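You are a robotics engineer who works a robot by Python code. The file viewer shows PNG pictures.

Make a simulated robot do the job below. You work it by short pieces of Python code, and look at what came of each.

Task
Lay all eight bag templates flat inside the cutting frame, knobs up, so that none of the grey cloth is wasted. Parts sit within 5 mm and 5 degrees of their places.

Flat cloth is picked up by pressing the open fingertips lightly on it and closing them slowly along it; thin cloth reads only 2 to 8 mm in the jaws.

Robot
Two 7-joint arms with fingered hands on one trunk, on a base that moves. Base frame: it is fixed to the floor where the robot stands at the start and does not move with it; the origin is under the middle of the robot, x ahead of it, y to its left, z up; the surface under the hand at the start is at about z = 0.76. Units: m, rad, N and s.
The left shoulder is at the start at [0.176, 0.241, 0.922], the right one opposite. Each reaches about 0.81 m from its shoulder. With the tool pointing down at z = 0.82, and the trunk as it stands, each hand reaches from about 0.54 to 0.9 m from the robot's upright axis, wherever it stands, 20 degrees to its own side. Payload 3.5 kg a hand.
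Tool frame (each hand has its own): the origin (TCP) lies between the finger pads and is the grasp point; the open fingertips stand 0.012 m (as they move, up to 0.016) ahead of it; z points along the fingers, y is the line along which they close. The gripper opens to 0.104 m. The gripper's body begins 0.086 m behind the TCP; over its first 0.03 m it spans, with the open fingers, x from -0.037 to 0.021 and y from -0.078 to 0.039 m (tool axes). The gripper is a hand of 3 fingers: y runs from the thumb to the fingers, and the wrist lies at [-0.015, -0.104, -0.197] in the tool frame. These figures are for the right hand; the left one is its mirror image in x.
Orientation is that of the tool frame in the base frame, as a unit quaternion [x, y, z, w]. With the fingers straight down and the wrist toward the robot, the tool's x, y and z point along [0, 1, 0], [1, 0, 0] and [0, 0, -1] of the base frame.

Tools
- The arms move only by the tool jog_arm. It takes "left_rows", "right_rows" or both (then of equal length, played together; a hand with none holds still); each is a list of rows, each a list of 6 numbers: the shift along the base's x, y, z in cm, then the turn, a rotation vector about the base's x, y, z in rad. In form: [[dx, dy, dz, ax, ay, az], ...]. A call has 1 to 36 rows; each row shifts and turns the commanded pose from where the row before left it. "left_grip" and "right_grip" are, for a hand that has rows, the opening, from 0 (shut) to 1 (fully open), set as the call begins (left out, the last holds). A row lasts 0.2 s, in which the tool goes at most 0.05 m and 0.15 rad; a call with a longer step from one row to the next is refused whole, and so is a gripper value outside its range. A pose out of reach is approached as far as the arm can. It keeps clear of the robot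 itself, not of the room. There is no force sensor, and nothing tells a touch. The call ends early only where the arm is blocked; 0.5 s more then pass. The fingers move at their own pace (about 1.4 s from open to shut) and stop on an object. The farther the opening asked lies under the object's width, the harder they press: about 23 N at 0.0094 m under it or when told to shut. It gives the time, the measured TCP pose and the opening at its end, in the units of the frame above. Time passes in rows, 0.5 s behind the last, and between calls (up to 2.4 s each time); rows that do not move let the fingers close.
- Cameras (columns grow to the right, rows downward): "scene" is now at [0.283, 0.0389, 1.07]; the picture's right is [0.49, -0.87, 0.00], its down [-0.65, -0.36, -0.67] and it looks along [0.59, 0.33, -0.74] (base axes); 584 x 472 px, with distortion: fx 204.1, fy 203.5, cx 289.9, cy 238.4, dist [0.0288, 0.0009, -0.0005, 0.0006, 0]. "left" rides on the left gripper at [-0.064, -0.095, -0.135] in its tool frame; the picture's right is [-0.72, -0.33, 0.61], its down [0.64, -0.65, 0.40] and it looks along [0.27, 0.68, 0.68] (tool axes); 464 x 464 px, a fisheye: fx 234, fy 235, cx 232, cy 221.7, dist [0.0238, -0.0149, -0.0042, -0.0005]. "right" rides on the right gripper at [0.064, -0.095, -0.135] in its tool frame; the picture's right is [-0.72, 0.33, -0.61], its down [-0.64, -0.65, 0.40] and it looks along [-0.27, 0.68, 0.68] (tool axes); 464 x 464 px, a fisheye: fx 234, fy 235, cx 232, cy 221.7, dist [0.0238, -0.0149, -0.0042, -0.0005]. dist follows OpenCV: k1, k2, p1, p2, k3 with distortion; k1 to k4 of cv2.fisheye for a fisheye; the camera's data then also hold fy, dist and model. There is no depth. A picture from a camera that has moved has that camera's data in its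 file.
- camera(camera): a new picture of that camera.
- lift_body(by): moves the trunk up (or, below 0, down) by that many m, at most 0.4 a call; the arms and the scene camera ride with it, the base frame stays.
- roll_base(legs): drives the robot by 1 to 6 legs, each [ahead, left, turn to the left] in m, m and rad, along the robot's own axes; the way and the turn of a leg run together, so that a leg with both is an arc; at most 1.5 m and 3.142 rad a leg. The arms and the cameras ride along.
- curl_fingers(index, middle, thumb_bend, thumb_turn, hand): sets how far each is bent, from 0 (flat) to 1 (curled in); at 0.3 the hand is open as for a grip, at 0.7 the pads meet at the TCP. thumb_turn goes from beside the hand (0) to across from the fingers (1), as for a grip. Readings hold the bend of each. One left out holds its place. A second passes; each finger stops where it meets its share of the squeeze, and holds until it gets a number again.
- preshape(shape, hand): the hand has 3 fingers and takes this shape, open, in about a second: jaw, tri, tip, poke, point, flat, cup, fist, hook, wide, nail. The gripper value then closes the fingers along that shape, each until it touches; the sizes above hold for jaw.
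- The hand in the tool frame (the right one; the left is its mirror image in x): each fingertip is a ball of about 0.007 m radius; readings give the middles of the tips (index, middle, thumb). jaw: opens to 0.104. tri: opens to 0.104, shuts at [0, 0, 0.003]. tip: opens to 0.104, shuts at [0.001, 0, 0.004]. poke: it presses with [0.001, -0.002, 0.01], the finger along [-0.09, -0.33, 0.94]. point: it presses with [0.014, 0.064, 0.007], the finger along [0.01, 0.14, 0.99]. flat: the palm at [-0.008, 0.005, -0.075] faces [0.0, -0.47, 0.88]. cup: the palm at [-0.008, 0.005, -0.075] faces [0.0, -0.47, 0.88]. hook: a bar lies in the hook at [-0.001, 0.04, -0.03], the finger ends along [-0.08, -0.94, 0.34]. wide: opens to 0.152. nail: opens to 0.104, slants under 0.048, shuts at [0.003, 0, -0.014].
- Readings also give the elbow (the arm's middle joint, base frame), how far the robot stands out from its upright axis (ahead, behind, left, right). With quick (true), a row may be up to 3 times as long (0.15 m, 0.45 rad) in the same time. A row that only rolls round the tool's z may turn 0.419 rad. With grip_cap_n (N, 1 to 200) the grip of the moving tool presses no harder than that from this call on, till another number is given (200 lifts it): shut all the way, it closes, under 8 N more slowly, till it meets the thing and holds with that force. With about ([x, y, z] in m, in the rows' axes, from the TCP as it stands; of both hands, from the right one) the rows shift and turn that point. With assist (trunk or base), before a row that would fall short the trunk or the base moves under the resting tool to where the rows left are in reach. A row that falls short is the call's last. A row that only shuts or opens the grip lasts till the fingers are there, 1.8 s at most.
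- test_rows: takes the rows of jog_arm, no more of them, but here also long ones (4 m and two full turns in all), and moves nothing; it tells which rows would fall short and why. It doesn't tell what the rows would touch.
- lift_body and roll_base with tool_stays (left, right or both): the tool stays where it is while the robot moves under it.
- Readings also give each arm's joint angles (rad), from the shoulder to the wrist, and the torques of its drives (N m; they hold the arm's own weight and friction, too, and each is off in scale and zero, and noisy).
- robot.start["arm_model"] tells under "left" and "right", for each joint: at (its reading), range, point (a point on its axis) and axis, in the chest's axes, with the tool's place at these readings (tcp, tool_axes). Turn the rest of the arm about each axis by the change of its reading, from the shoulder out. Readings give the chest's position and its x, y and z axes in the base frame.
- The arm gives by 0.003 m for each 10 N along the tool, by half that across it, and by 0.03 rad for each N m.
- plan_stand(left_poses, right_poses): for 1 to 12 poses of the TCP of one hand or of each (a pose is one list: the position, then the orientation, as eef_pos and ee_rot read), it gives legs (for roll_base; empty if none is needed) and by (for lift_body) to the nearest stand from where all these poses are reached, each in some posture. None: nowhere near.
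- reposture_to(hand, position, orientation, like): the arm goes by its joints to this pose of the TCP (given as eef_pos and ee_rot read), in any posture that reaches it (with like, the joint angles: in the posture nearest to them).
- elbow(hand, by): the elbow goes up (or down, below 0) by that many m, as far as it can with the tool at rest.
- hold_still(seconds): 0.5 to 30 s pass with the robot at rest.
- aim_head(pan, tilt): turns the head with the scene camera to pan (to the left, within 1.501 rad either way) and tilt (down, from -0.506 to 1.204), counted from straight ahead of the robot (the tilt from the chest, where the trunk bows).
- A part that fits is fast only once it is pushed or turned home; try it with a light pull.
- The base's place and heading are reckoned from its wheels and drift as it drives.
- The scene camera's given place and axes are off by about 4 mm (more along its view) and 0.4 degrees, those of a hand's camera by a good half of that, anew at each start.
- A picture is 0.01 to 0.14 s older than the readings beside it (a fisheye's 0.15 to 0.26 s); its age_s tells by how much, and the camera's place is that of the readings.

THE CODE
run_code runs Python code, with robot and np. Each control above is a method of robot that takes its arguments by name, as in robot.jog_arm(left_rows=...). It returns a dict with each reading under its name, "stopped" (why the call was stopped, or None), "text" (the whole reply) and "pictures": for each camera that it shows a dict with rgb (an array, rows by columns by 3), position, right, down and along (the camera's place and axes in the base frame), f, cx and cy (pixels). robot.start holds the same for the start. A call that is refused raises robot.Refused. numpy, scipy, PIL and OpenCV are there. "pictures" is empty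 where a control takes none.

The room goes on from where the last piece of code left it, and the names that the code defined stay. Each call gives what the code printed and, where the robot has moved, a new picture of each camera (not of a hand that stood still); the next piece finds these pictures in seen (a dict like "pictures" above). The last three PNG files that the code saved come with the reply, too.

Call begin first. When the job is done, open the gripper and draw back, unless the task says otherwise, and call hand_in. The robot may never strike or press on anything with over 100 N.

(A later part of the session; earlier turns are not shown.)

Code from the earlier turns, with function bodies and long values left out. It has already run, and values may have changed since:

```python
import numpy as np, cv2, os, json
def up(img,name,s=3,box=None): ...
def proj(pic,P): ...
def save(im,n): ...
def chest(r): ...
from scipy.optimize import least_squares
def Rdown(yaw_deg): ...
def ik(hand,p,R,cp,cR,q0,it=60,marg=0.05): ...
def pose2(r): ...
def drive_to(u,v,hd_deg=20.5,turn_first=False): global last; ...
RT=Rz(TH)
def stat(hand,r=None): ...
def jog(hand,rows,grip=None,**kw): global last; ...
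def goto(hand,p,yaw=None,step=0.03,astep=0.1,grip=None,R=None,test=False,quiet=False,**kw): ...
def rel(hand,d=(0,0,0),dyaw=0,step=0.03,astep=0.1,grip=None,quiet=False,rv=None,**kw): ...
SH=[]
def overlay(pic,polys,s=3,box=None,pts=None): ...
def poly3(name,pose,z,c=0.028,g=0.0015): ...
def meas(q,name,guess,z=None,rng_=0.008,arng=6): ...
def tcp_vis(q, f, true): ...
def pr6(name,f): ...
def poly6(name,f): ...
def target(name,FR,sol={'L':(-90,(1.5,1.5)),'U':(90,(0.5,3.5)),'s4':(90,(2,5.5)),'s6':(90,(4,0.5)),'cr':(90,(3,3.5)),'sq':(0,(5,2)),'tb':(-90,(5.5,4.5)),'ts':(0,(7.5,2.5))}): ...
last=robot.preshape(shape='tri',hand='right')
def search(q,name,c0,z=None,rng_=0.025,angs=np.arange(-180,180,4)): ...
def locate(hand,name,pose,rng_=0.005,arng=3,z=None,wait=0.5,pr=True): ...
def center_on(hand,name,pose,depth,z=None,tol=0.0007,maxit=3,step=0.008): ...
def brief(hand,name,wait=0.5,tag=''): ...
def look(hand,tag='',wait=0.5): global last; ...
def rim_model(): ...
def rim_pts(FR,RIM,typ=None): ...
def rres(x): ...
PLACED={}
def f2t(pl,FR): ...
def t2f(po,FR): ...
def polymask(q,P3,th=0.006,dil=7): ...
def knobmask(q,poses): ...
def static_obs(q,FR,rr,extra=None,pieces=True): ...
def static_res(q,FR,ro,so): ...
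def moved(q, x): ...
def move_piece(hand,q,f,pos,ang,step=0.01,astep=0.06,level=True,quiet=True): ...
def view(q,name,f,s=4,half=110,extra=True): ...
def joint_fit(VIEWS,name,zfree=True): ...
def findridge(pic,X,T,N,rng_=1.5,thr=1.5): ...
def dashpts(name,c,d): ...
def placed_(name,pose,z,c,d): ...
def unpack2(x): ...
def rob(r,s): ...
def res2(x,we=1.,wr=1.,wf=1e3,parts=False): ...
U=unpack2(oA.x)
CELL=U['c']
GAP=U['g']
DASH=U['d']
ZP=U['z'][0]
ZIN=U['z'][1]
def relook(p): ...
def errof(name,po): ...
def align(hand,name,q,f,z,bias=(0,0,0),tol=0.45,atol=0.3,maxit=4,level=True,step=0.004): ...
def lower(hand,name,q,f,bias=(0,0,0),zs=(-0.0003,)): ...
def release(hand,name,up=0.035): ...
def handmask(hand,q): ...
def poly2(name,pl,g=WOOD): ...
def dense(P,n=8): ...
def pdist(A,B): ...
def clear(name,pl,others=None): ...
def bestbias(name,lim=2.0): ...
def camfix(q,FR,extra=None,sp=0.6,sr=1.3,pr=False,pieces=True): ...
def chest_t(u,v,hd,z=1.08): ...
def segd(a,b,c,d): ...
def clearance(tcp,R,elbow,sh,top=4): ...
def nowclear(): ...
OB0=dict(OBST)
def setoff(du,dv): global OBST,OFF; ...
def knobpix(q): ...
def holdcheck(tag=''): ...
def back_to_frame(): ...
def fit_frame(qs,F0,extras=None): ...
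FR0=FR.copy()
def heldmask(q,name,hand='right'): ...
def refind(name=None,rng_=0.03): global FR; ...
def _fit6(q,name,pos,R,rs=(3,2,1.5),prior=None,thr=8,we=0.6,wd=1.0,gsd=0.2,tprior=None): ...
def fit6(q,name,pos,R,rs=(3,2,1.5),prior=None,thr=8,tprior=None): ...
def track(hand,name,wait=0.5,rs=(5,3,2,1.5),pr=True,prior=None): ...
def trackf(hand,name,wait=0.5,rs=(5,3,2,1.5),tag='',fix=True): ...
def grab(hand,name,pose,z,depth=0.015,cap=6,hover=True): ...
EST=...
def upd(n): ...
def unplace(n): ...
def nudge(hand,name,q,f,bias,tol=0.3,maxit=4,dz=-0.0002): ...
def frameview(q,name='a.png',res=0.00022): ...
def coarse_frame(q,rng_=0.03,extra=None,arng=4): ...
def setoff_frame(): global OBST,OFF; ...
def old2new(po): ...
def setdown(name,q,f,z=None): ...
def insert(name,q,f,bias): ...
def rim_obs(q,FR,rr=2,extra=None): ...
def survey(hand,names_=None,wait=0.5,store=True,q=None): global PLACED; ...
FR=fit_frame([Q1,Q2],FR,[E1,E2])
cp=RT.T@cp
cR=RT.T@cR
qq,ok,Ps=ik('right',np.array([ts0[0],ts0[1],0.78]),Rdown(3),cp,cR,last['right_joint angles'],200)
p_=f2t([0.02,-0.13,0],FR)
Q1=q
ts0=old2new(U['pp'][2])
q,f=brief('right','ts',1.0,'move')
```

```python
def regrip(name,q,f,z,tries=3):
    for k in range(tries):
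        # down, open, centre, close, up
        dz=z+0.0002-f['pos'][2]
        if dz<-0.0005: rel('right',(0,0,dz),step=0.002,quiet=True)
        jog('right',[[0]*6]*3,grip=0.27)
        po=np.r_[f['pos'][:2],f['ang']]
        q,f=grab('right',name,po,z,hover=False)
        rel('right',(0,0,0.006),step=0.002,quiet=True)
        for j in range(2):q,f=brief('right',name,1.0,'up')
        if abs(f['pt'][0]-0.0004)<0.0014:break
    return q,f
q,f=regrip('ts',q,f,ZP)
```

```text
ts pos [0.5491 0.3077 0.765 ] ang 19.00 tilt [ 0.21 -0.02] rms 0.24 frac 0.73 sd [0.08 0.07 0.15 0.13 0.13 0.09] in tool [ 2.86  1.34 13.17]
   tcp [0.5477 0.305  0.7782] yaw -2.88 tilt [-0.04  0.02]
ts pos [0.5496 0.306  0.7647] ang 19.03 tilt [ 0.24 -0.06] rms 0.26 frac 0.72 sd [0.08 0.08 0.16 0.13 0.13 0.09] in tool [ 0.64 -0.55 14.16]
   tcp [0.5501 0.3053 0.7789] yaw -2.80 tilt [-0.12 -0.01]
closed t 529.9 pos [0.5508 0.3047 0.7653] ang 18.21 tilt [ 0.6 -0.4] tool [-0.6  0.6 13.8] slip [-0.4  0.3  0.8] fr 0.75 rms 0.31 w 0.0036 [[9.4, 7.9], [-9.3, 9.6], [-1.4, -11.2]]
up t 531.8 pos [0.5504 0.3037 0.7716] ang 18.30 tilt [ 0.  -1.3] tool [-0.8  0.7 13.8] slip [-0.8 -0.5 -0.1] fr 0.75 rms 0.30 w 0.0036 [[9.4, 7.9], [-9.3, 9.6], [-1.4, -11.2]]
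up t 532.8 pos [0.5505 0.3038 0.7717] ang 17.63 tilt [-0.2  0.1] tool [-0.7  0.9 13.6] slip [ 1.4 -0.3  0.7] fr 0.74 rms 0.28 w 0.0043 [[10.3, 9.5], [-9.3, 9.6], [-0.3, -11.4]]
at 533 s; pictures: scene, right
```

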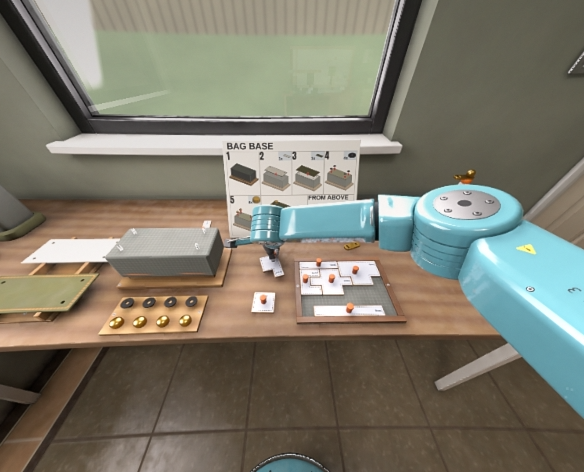

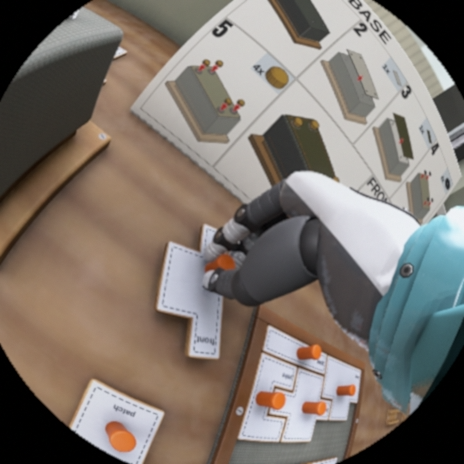

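```python
move_piece('right',q,f,[*f['pos'][:2],0.805],f['ang'],step=0.006);q,f=brief('right','ts')
mid=f2t([0.0,0.0,0],FR)
move_piece('right',q,f,[*mid[:2],0.805],mid[2],step=0.015);q,f=brief('right','ts');Q2=q;E2=heldmask(q,'ts')
tg=target('ts',FR)
move_piece('right',q,f,[*tg[:2],0.803],tg[2],step=0.015,quiet=False);q,f=brief('right','ts');Q3=q;E3=heldmask(q,'ts')
FR=fit_frame([Q1,Q2,Q3],FR,[None,E2,E3]);setoff_frame();nowclear()
bb,cl=bestbias('ts');print(bb,cl)
q,f=trackf('right','ts',wait=0)
q,f=align('right','ts',q,f,ZIN+0.0075,bias=bb,tol=0.5)
save(view(q,'ts',f,3,200),'a.png')
```

```text
t 534.9 pos [0.5505 0.3051 0.805 ] ang 17.30 tilt [-0.8  0.6] tool [-1.   0.6 13.7] slip [ 0.4 -0.7  0.3] fr 0.75 rms 0.29 w 0.0043 [[8.8, 8.7], [-9.3, 9.6], [-0.3, -11.4]]
 t 538.9 pos [0.4575 0.1134 0.8038] ang 5.43 tilt [0.8 0.9] tool [-1.3  0.6 13.5] slip [ 0.9  0.4 -4.1] fr 0.65 rms 0.34 w 0.0048 [[9.1, 8.0], [-8.2, 9.3], [-0.4, -10.8]]
right t 540.8 uvz [0.447 0.016 0.819] yaw -22.28 tilt [-0.05 -1.9 ] w 0.0044 elbow [ 0.248 -0.214  1.088] q [1.941, 0.923, -1.943, 2.248, -2.365, 1.456, -1.281] stopped None
 t 541.3 pos [0.4483 0.0133 0.8046] ang -0.02 tilt [-0.3 -1. ] tool [-1.1  0.8 13.7] slip [-0.7 -0.   1.8] fr 0.71 rms 0.37 w 0.0045 [[9.1, 8.0], [-8.2, 9.3], [-0.4, -10.8]]
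frame [0.458  0.114  1.8179] cam dz 0.10 rms 0.39 762
  clear [(0.178, 'fing', 'boardR'), (0.224, 'palm', 'boardR'), (0.225, 'thumb', 'boardR'), (0.247, 'upper', 'stick')]
[0.25 0.5  0.  ] {'wu': 1.75, 'wv': 1.7, 'tb': 1.62, 's6': 1.67}
 t 541.3 err [ 0.88 -2.09 -1.8 ] z 36.1 tilt [-0.3 -1. ] tool [-1.1  0.8 13.7] slip [-0. -0. -0.] fr 0.71 d55 rms 0.38 0.12 sd [0.07 0.11 0.15] yaw -22.4 ('fix', [-0.3, -0.0, 0.1, -0.2, 0.1, 0.6], 0, 0)
al t 543.7 err [ 0.05  1.61 -0.39] z 6.9 tilt [0.1 0. ] tool [-1.1  0.8 13.7] slip [-0.  -0.   0.1] fr 0.65 d55 rms 0.39 0.13 sd [0.07 0.11 0.15] yaw -20.9 ('fix', [0.6, -0.5, -0.5, -1.2, 0.1, 0.8], 0, 0)
al t 544.7 err [ 0.26 -0.2   0.18] z 7.8 tilt [0. 0.] tool [-1.1  0.8 13.7] slip [ 0.  -0.1  0. ] fr 0.65 d55 rms 0.39 0.13 sd [0.07 0.11 0.15] yaw -20.3 ('fix', [0.0, -0.5, -0.2, -0.7, 0.0, 0.1], 0, 0)
al t 545.7 err [1.27 0.76 0.17] z 7.7 tilt [ 0.1 -0. ] tool [-1.1  0.8 13.7] slip [-0.  0. -0.] fr 0.65 d55 rms 0.40 0.13 sd [0.07 0.11 0.15] yaw -20.3 ('fix', [0.4, -0.4, -0.0, -0.6, -0.3, 0.4], 0, 0)
al t 546.8 err [-0.44  0.46  0.18] z 6.7 tilt [0.1 0.1] tool [-1.1  0.8 13.7] slip [-0.  0. -0.] fr 0.65 d55 rms 0.37 0.13 sd [0.07 0.1  0.15] yaw -20.3 ('fix', [0.5, -0.6, 0.0, -0.9, -0.2, 0.1], 0, 0)
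at 547 s; pictures: scene, right, a.png
```

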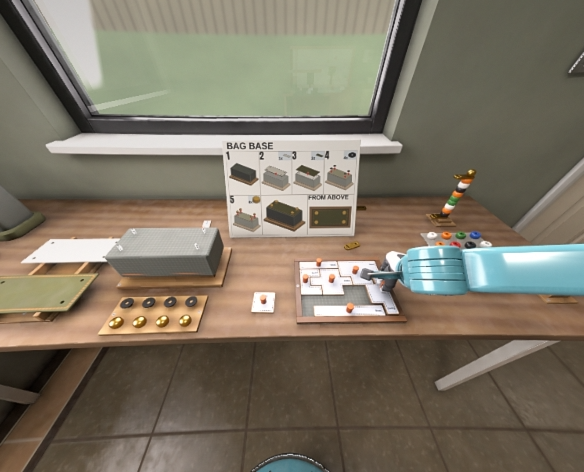

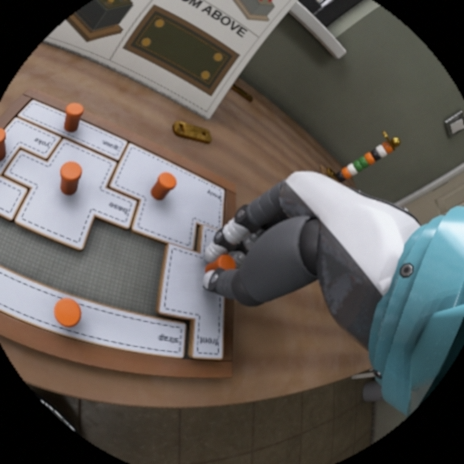

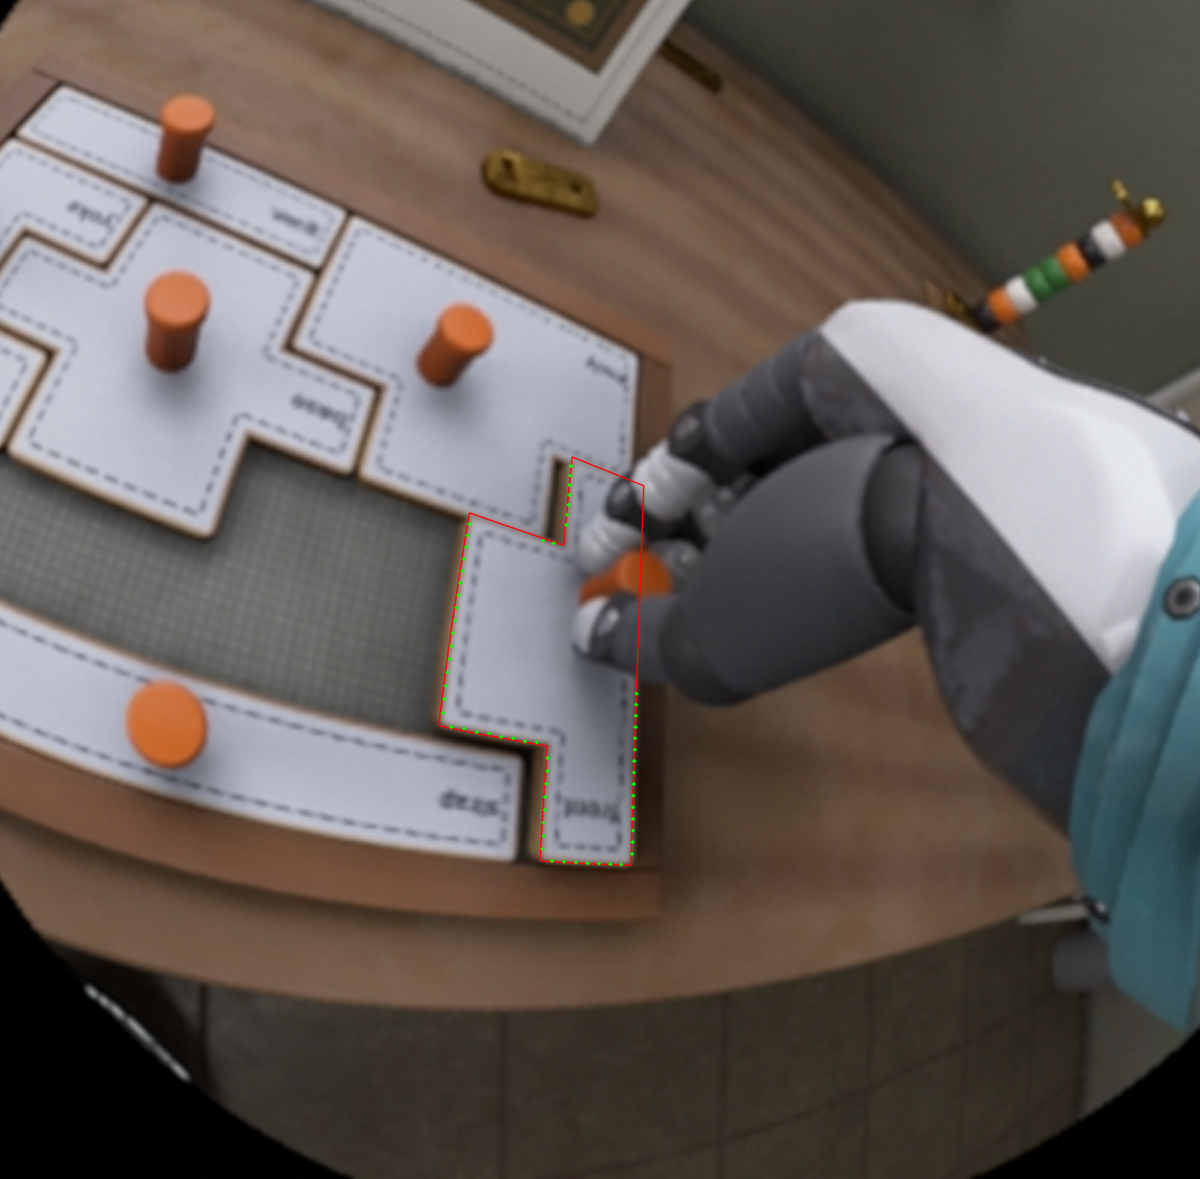

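```python
q,f,ok=insert('ts',q,f,bb)
if ok:
    q,f=lower('right','ts',q,f,bias=(0.1,0.1,0))
save(view(q,'ts',f,4,130),'a.png')
```

```text
down t 547.8 err [-0.04  0.75 -0.33] z 5.7 tilt [ 0. -0.] tool [-1.1  0.8 13.7] slip [ 0. -0.  0.] fr 0.65 d56 rms 0.39 0.14 sd [0.07 0.11 0.15] yaw -20.8 ('fix', [-0.9, -0.5, 0.1, -0.4, 0.6, -0.0], 0, 0)
down t 549.2 err [0.42 2.06 0.28] z 2.2 tilt [0.2 0. ] tool [-1.1  0.8 13.7] slip [ 0. -0.  0.] fr 0.75 d55 rms 0.34 0.14 sd [0.07 0.11 0.15] yaw -20.2 ('fix', [0.0, 0.0, 0.0, 0.0, 0.0, 0.0], 0, 0)
entered
down t 550.8 err [-1.15 -0.39  0.02] z 1.1 tilt [ 1.9 -0.2] tool [-0.6  0.3 13.4] slip [0.5 1.8 0.1] fr 0.76 d55 rms 0.33 0.13 sd [0.07 0.11 0.16] yaw -20.4 ('fix', [-0.3, -0.8, -0.6, -0.9, 0.3, 0.2], 0, 0)
at 551 s; pictures: scene, right, a.png
```

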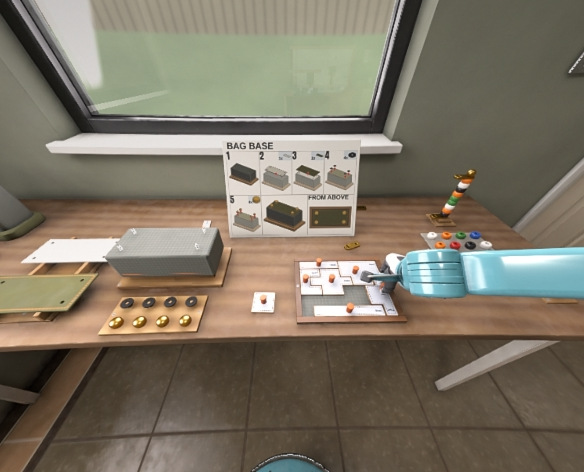

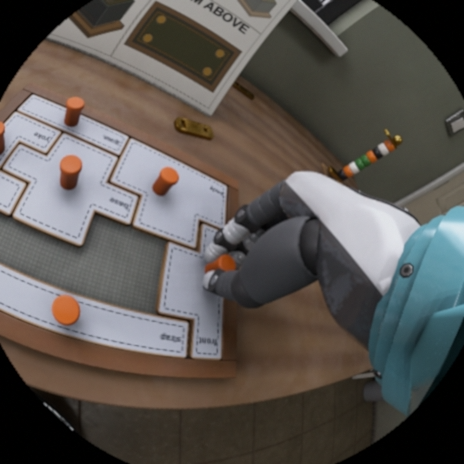

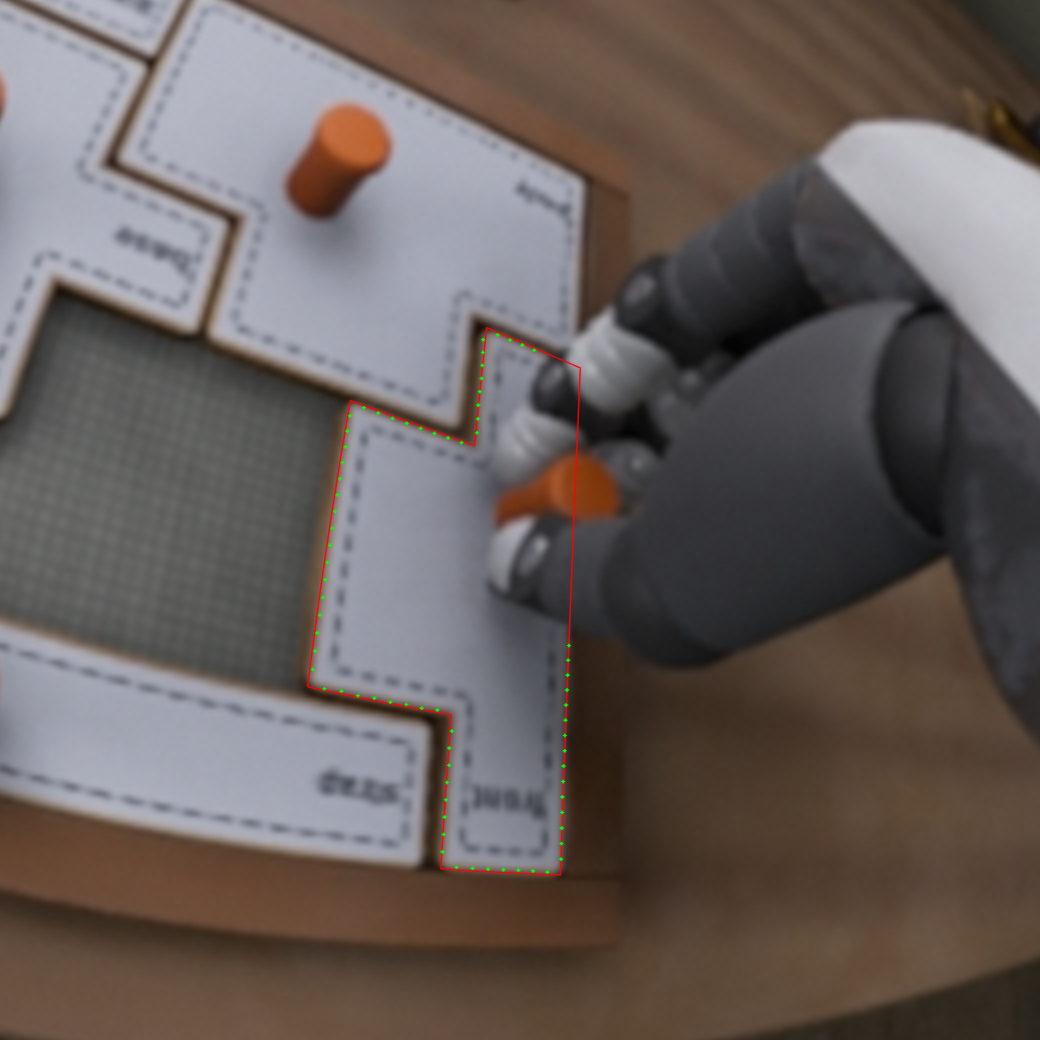

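```python
def camfix(q,FR,extra=None,sp=0.6,sr=1.3,pr=False,pieces=True):
    x=np.zeros(6)
    for rr in(2.5,1.6,1.25):
        qq=moved(q,x);ro,so=static_obs(qq,FR,max(rr,1.5),extra);po_=[]
        if pieces:
            q2=dict(qq);q2['mask']=qq['mask']|knobmask(qq,[f2t(v,FR) for v in PLACED.values()])
            if extra is not None:q2['mask']=q2['mask']|extra
            for n_,v in PLACED.items():
                X,T,N=placed_(n_,f2t(v,FR),ZIN,CELL,DASH);e,n,ok,s=findridge(q2,X,T,N,min(rr,1.75) if rr>2 else 1.25)
                if ok.sum()>=10:po_.append((X[ok],e[ok],n[ok]))
        def fn(dx):
            xx=x+dx;p=moved(q,xx)
            return np.concatenate([static_res(p,FR,ro,so),xx[:3]/sp,xx[3:]/sr]+[rob(((proj(p,X)-e)*n).sum(1),0.3)/0.8 for X,e,n in po_])
        o=least_squares(fn,np.zeros(6));x=x+o.x
    p=moved(q,x);p['ro']=ro;p['so']=so;p['fix']=x;p['npo']=sum(len(a[0]) for a in po_)
    return p
q,f=trackf('right','ts',wait=0);print(q['npo'])
rel('right',(0.0006,0.0005,-0.0006),quiet=True);q,f=trackf('right','ts',tag='ease')
```

```text
t 550.8 err [-1.11 -0.44  0.06] z 1.0 tilt [ 1.9 -0.2] tool [-0.6  0.3 13.4] slip [-0. -0. -0.] fr 0.76 d55 rms 0.33 0.13 sd [0.07 0.11 0.16] yaw -20.3 ('fix', [-0.3, -0.8, -0.7, -1.2, 0.6, 0.6], 0, 0)
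280
ease t 551.8 err [-1.14 -0.39  0.07] z 0.7 tilt [ 0.7 -0.3] tool [-0.8  0.3 13.2] slip [-0.4 -1.1 -0. ] fr 0.75 d57 rms 0.30 0.14 sd [0.07 0.11 0.16] yaw -20.3 ('fix', [0.5, -1.2, -0.8, -1.4, 0.2, 0.2], 0, 0)
at 552 s; pictures: scene
```

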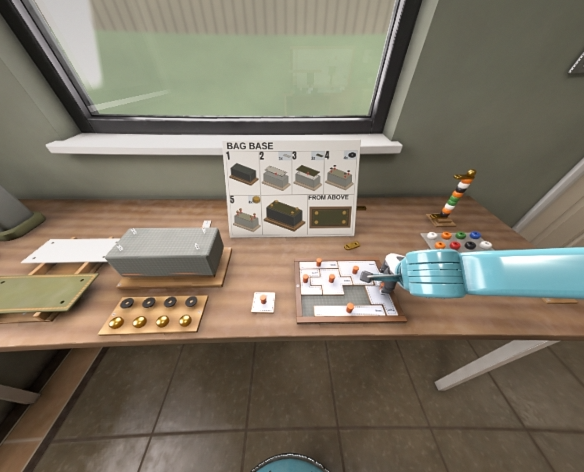

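```python
q,out=release('right','ts',up=0.04)
p_=f2t([0.05,-0.12,0],FR)
goto('right',(p_[0],p_[1],0.83),10,quiet=True);q,out=survey('right');nowclear()
frameview(q)
for n in PLACED:print(n,clear(n,PLACED[n]))
```

```text
open t 554.1 err [-1.39 -0.37  0.22] z 0.7 tilt [ 0.7 -0.6] tool [-0.6  0.  12.8] slip [-0.4  0.2 -0.2] fr 0.73 d54 rms 0.31 0.12 sd [0.07 0.1  0.16] yaw -20.3 ('fix', [0.6, -1.2, -0.9, -1.4, 0.2, 0.1], 0, 0)
   cr err [ 0.56  0.29 -0.58] z -0.3 frac 1.00 dashes 90 rms 0.30 0.11 sd [0.25 0.17 0.1 ] mean [ 0.49  0.26 -0.54]
   tb err [ 0.27  0.54 -0.2 ] z -0.3 frac 1.00 dashes 60 rms 0.24 0.18 sd [0.31 0.17 0.11] mean [ 0.24  0.37 -0.15]
   s6 err [-0.67  0.41 -0.3 ] z 0.2 frac 0.78 dashes 80 rms 0.14 0.20 sd [0.15 0.2  0.09] mean [-0.69  0.42 -0.27]
   s4 err [ 0.61 -0.65 -0.05] z -0.0 frac 0.90 dashes 32 rms 0.23 0.06 sd [0.36 0.25 0.15] mean [ 0.5  -0.5  -0.01]
   U err [ 1.19 -0.08 -0.65] z -0.1 frac 0.66 dashes 41 rms 0.23 0.10 sd [0.26 0.28 0.14] mean [ 1.07  0.01 -0.62]
   ts err [-1.21 -0.58 -0.08] z -0.1 frac 0.87 dashes 68 rms 0.24 0.15 sd [0.22 0.26 0.11] mean [-1.21 -0.58 -0.08]
   cr err [ 0.68  0.39 -0.61] z -0.3 frac 1.00 dashes 85 rms 0.25 0.10 sd [0.2  0.26 0.1 ] mean [ 0.55  0.28 -0.56]
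   tb err [ 0.13  0.54 -0.24] z -0.4 frac 1.00 dashes 98 rms 0.24 0.11 sd [0.25 0.17 0.1 ] mean [ 0.23  0.4  -0.17]
   s4 err [ 0.88 -0.37 -0.02] z -0.0 frac 0.88 dashes 28 rms 0.21 0.12 sd [0.3  0.34 0.15] mean [ 0.55 -0.49 -0.01]
   U err [ 1.34  0.27 -0.55] z -0.1 frac 0.67 dashes 32 rms 0.19 0.05 sd [0.22 0.4  0.19] mean [ 1.15  0.03 -0.61]
   ts err [-1.22 -0.75 -0.02] z 0.2 frac 0.95 dashes 74 rms 0.30 0.14 sd [0.18 0.16 0.09] mean [-1.22 -0.7  -0.05]
  clear [(0.124, 'fing', 'boardR'), (0.17, 'palm', 'boardR'), (0.175, 'thumb', 'boardR'), (0.221, 'wrist', 'boardR')]
cr {'tb': 1.32, 's4': 1.53, 'U': 1.52}
tb {'wu': 1.15, 'wv': 1.48, 'cr': 1.32, 's4': 0.96, 'ts': 2.98}
s6 {'wu': 0.42, 'ts': 1.58}
s4 {'wu': 0.95, 'wv': 1.69, 'cr': 1.53, 'tb': 0.96, 'U': 1.07}
U {'wv': 0.73, 'cr': 1.52, 's4': 1.07}
ts {'wu': 0.28, 'wv': 0.47, 'tb': 2.98, 's6': 1.58}
at 558 s; pictures: scene, right, a.png
```

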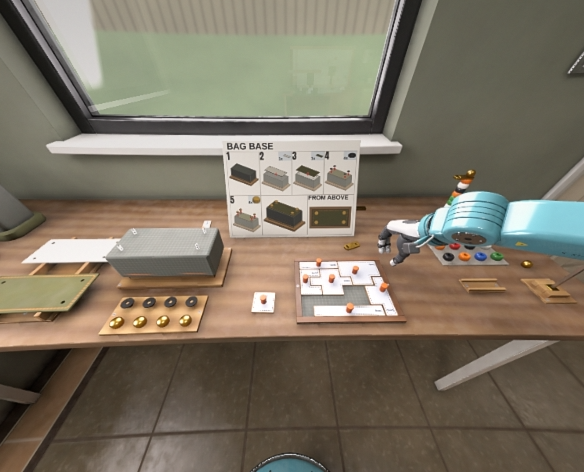

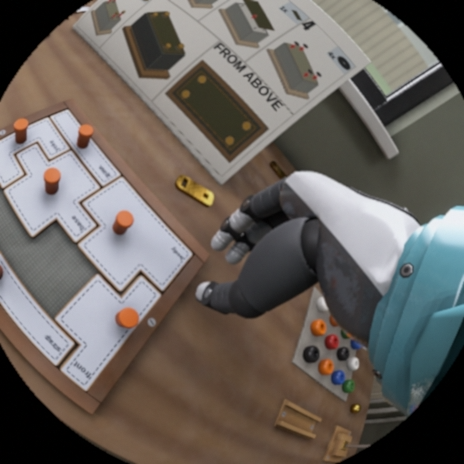

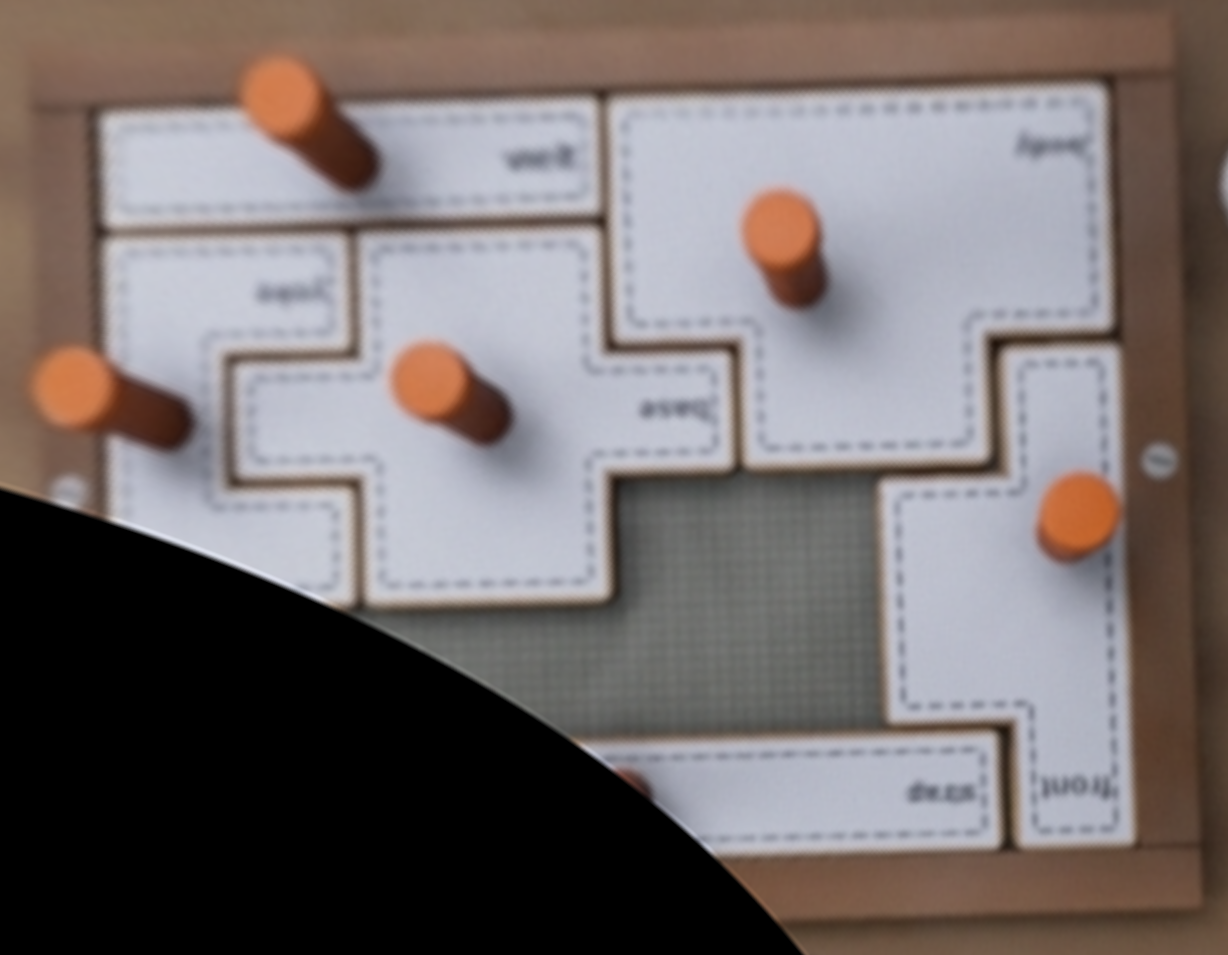

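```python
for p in SH[-60:]:
    if p['cam']=='right' and 480<p['read']['time']<486:
        qq=relook(p);print(p['read']['time'],t2f(search(qq,'L',old2new([0.675,0.531,7])[:2],rng_=0.02,angs=np.arange(-4,20,2))[1],FR))
print(t2f([0.675,0.531,7],FR0))
OB0['pin2']=((0.556,0.66,0.87),(0.556,0.66,0.89),0.004);OB0['bagR']=((0.48,0.44,0.872),(0.57,0.44,0.872),0.006)
OBST=dict(OB0);qn=last['right_joint angles']
for stand in[(0.02,0.66,0),(0.05,0.66,0)]:
    cp,cR=chest_t(*stand);print(stand)
    for yaw in(-30,-45,-60,-75,-90):
      for z in(0.78,0.95):
        pt=np.array([0.677,0.531,z]);qq,ok,Ps=ik('right',pt,Rdown(yaw),cp,cR,qn,200);print('  ',yaw,z,ok,qq.round(2),Ps[3].round(2),clearance(pt,Rdown(yaw),Ps[3],Ps[1],3))
setoff_frame()
```

```text
480.6 [0.22502279 0.42740199 8.18210856]
481.1 [0.22502279 0.42740199 8.18210856]
481.1 [0.22502279 0.42740199 8.18210856]
485.0 [0.22702179 0.42733854 6.18210856]
485.0 [0.22708523 0.42933754 6.18210856]
[0.22327758 0.43546141 6.8465447 ]
(0.02, 0.66, 0)
   -30 0.78 True [ 1.81  0.32 -1.88  1.39 -2.19  1.33 -1.37] [0.43 0.35 1.06] [(0.011, 'wrist', 'bagB'), (0.024, 'palm', 'bagB'), (0.037, 'cam', 'bagB')]
   -30 0.95 True [ 2.13  0.34 -1.8   1.41 -1.91  1.5  -1.54] [0.41 0.35 1.16] [(0.071, 'fing', 'boardL'), (0.094, 'thumb', 'bagB'), (0.095, 'fing', 'boardT')]
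   -45 0.78 True [ 1.78  0.22 -1.85  1.25 -2.15  1.49 -1.21] [0.43 0.38 1.05] [(0.016, 'wrist', 'bagB'), (0.029, 'palm', 'bagB'), (0.044, 'fing', 'boardL')]
   -45 0.95 True [ 2.11  0.24 -1.79  1.28 -1.89  1.66 -1.36] [0.42 0.37 1.15] [(0.069, 'fing', 'boardL'), (0.095, 'fing', 'boardT'), (0.097, 'thumb', 'bagB')]
   -60 0.78 True [ 1.75  0.12 -1.81  1.07 -2.1   1.61 -1.08] [0.43 0.41 1.05] [(0.025, 'wrist', 'bagB'), (0.037, 'palm', 'bagB'), (0.039, 'fing', 'boardL')]
   -60 0.95 True [ 2.08  0.14 -1.78  1.1  -1.87  1.79 -1.22] [0.42 0.41 1.15] [(0.068, 'fing', 'boardL'), (0.098, 'fing', 'boardT'), (0.101, 'thumb', 'bagB')]
   -75 0.78 True [ 1.72 -0.   -1.78  0.82 -2.05  1.71 -0.99] [0.43 0.45 1.04] [(0.035, 'wrist', 'bagB'), (0.037, 'fing', 'boardL'), (0.047, 'palm', 'bagB')]
   -75 0.95 True [ 2.05  0.02 -1.77  0.86 -1.84  1.9  -1.11] [0.43 0.44 1.14] [(0.07, 'fing', 'boardL'), (0.103, 'fing', 'boardT'), (0.105, 'thumb', 'bagB')]
   -90 0.78 True [ 1.67 -0.23 -1.76  0.31 -2.02  1.73 -1.01] [0.41 0.52 1.03] [(0.038, 'fing', 'boardL'), (0.047, 'wrist', 'bagB'), (0.055, 'palm', 'boardL')]
   -90 0.95 True [ 2.03 -0.18 -1.88  0.45 -1.74  1.95 -1.09] [0.42 0.5  1.13] [(0.073, 'fing', 'boardL'), (0.104, 'fing', 'bagB'), (0.11, 'thumb', 'bagB')]
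(0.05, 0.66, 0)
   -30 0.78 True [ 1.81  0.37 -1.88  1.55 -2.22  1.4  -1.28] [0.45 0.34 1.06] [(0.011, 'wrist', 'bagB'), (0.024, 'palm', 'bagB'), (0.037, 'cam', 'bagB')]
   -30 0.95 True [ 2.15  0.39 -1.78  1.57 -1.91  1.56 -1.45] [0.44 0.33 1.16] [(0.071, 'fing', 'boardL'), (0.094, 'thumb', 'bagB'), (0.095, 'fing', 'boardT')]
   -45 0.78 True [ 1.78  0.28 -1.84  1.43 -2.17  1.55 -1.11] [0.46 0.36 1.06] [(0.016, 'wrist', 'bagB'), (0.029, 'palm', 'bagB'), (0.044, 'fing', 'boardL')]
   -45 0.95 True [ 2.13  0.3  -1.77  1.45 -1.88  1.71 -1.27] [0.44 0.36 1.16] [(0.069, 'fing', 'boardL'), (0.095, 'fing', 'boardT'), (0.097, 'thumb', 'bagB')]
   -60 0.78 True [ 1.75  0.19 -1.8   1.27 -2.1   1.68 -0.97] [0.46 0.39 1.05] [(0.025, 'wrist', 'bagB'), (0.037, 'palm', 'bagB'), (0.039, 'fing', 'boardL')]
   -60 0.95 True [ 2.1   0.21 -1.75  1.3  -1.85  1.85 -1.1 ] [0.45 0.38 1.15] [(0.068, 'fing', 'boardL'), (0.098, 'fing', 'boardT'), (0.101, 'thumb', 'bagB')]
   -75 0.78 True [ 1.72  0.1  -1.76  1.07 -2.04  1.78 -0.85] [0.46 0.42 1.04] [(0.035, 'wrist', 'bagB'), (0.037, 'fing', 'boardL'), (0.047, 'palm', 'bagB')]
   -75 0.95 True [ 2.07  0.11 -1.75  1.11 -1.8   1.96 -0.96] [0.45 0.41 1.14] [(0.07, 'fing', 'boardL'), (0.103, 'fing', 'boardT'), (0.105, 'thumb', 'bagB')]
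   -90 0.78 True [ 1.7  -0.01 -1.73  0.82 -1.99  1.86 -0.75] [0.46 0.45 1.03] [(0.038, 'fing', 'boardL'), (0.047, 'wrist', 'bagB'), (0.055, 'palm', 'boardL')]
   -90 0.95 True [ 2.12 -0.02 -1.94  0.86 -1.57  1.96 -0.84] [0.45 0.45 1.15] [(0.073, 'fing', 'boardL'), (0.104, 'fing', 'bagB'), (0.11, 'thumb', 'bagB')]
at 558 s; pictures: none, as the robot has not moved
```

```python
goto('right',(0.42,0.10,1.0),-30,grip=0.34);nowclear()
s_=old2new([0.05,0.69,0]);print(s_)
drive_to(-0.065,s_[1],np.degrees(pose2(last)[2]))
drive_to(s_[0],s_[1],np.degrees(pose2(last)[2]));stat('right');nowclear();print(last['stands out'])
q=look('right');VL=[q]
l0=f2t([0.226,0.428,7],FR);LL=search(q,'L',l0[:2],rng_=0.03,angs=np.arange(-4,20,2));print(l0,LL)
pts=np.array([OBST['bagB'][0],OBST['bagF'][0],OBST['pin'][1],OBST['pin2'][1],OBST['boardL'][0],OBST['boardL'][1]])
save(overlay(q,[poly3('L',LL[1],ZP,CELL,GAP)],s=3,pts=proj(q,pts)),'a.png')
```

```text
right t 560.2 uvz [0.4194 0.1023 0.9978] yaw -29.99 tilt [0.47 0.05] w 0.0334 elbow [ 0.27  -0.136  1.208] q [2.388, 0.604, -1.721, 2.136, -1.674, 1.751, -1.157] stopped None
  clear [(0.284, 'fing', 'boardR'), (0.331, 'fing', 'boardT'), (0.331, 'palm', 'boardR'), (0.332, 'thumb', 'boardR')]
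[0.03802642 0.69714912 1.66443614]
drive [[0.008236926612510612, 0.44973835967851583, 0]] None [-0.3096, 0.6375, 0.37] [-0.067  0.706]
drive [[0.10465253549547901, -0.009681841898303664, 0]] None [-0.2066, 0.6655, 0.364] [0.04  0.696]
right t 564.9 uvz [0.5272 0.547  0.9978] yaw -29.99 tilt [0.47 0.05] w 0.0334 elbow [0.381 0.311 1.206] q [2.388, 0.604, -1.721, 2.135, -1.674, 1.749, -1.161] stopped None
  clear [(0.092, 'fing', 'pin'), (0.098, 'fing', 'bagB'), (0.101, 'fing', 'bagM'), (0.104, 'thumb', 'bagM')]
[0.539, 0.24, 0.568, 0.451]
[0.67033875 0.54899854 8.81789144] (np.float32(64.234825), array([0.67233875, 0.55499854, 8.        ]))
at 565 s; pictures: scene, right, left, a.png
```

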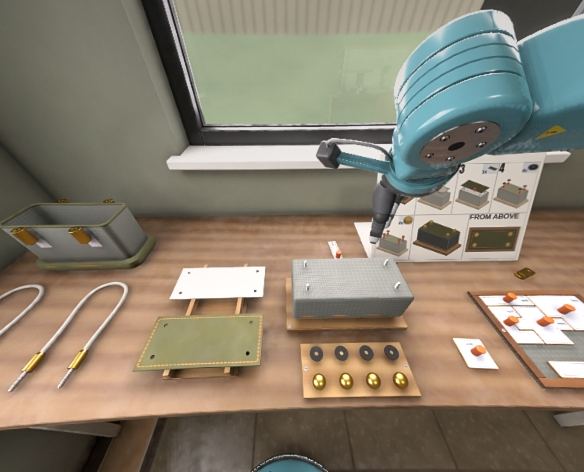

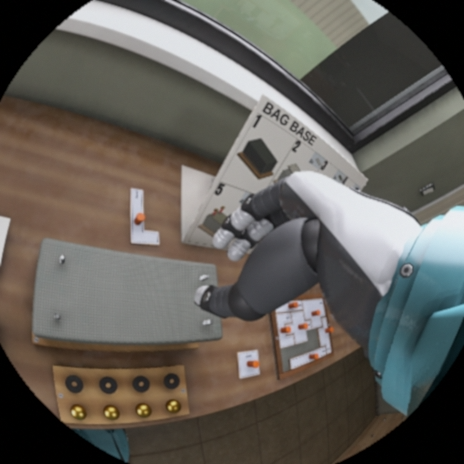

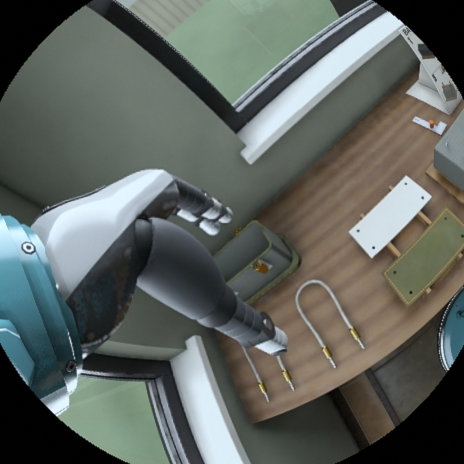

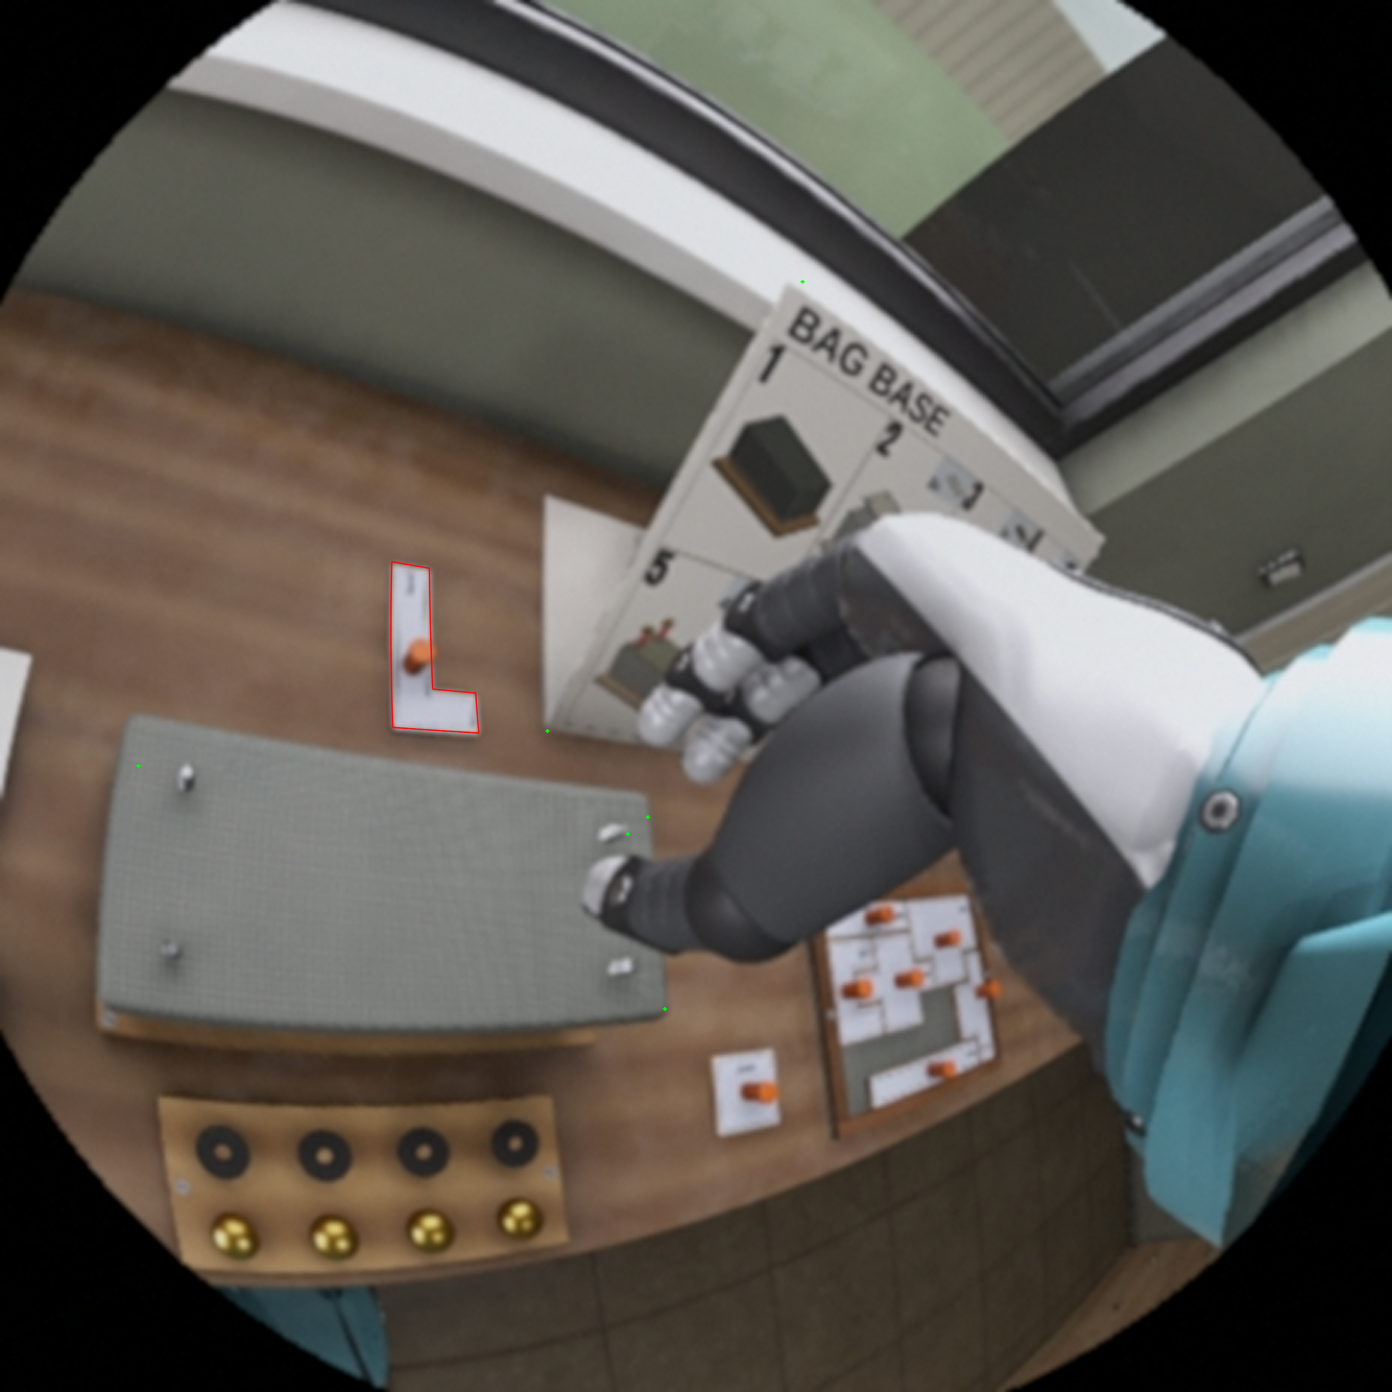

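```python
t=goto('right',(0.64,0.60,0.99),-55,test=True)
goto('right',(0.64,0.60,0.99),-55,step=0.02);nowclear()
q=look('right');VL.append(q)
up(q['rgb'],'a.png',3)
```

```text
every row is in reach
right fingertips at the last pose, as now bent (base frame): [[0.415, 0.78, 0.985], [0.405, 0.765, 0.985], [0.368, 0.801, 0.986]]
right t 567.2 uvz [0.6423 0.5995 0.9896] yaw -54.96 tilt [-0.03  0.23] w 0.0334 elbow [0.428 0.436 1.198] q [2.295, 0.164, -1.859, 1.37, -1.642, 1.794, -1.101] stopped None
  clear [(0.114, 'thumb', 'bagB'), (0.123, 'fing', 'bagB'), (0.124, 'thumb', 'pin2'), (0.128, 'fing', 'boardL')]
at 568 s; pictures: scene, right, a.png
```

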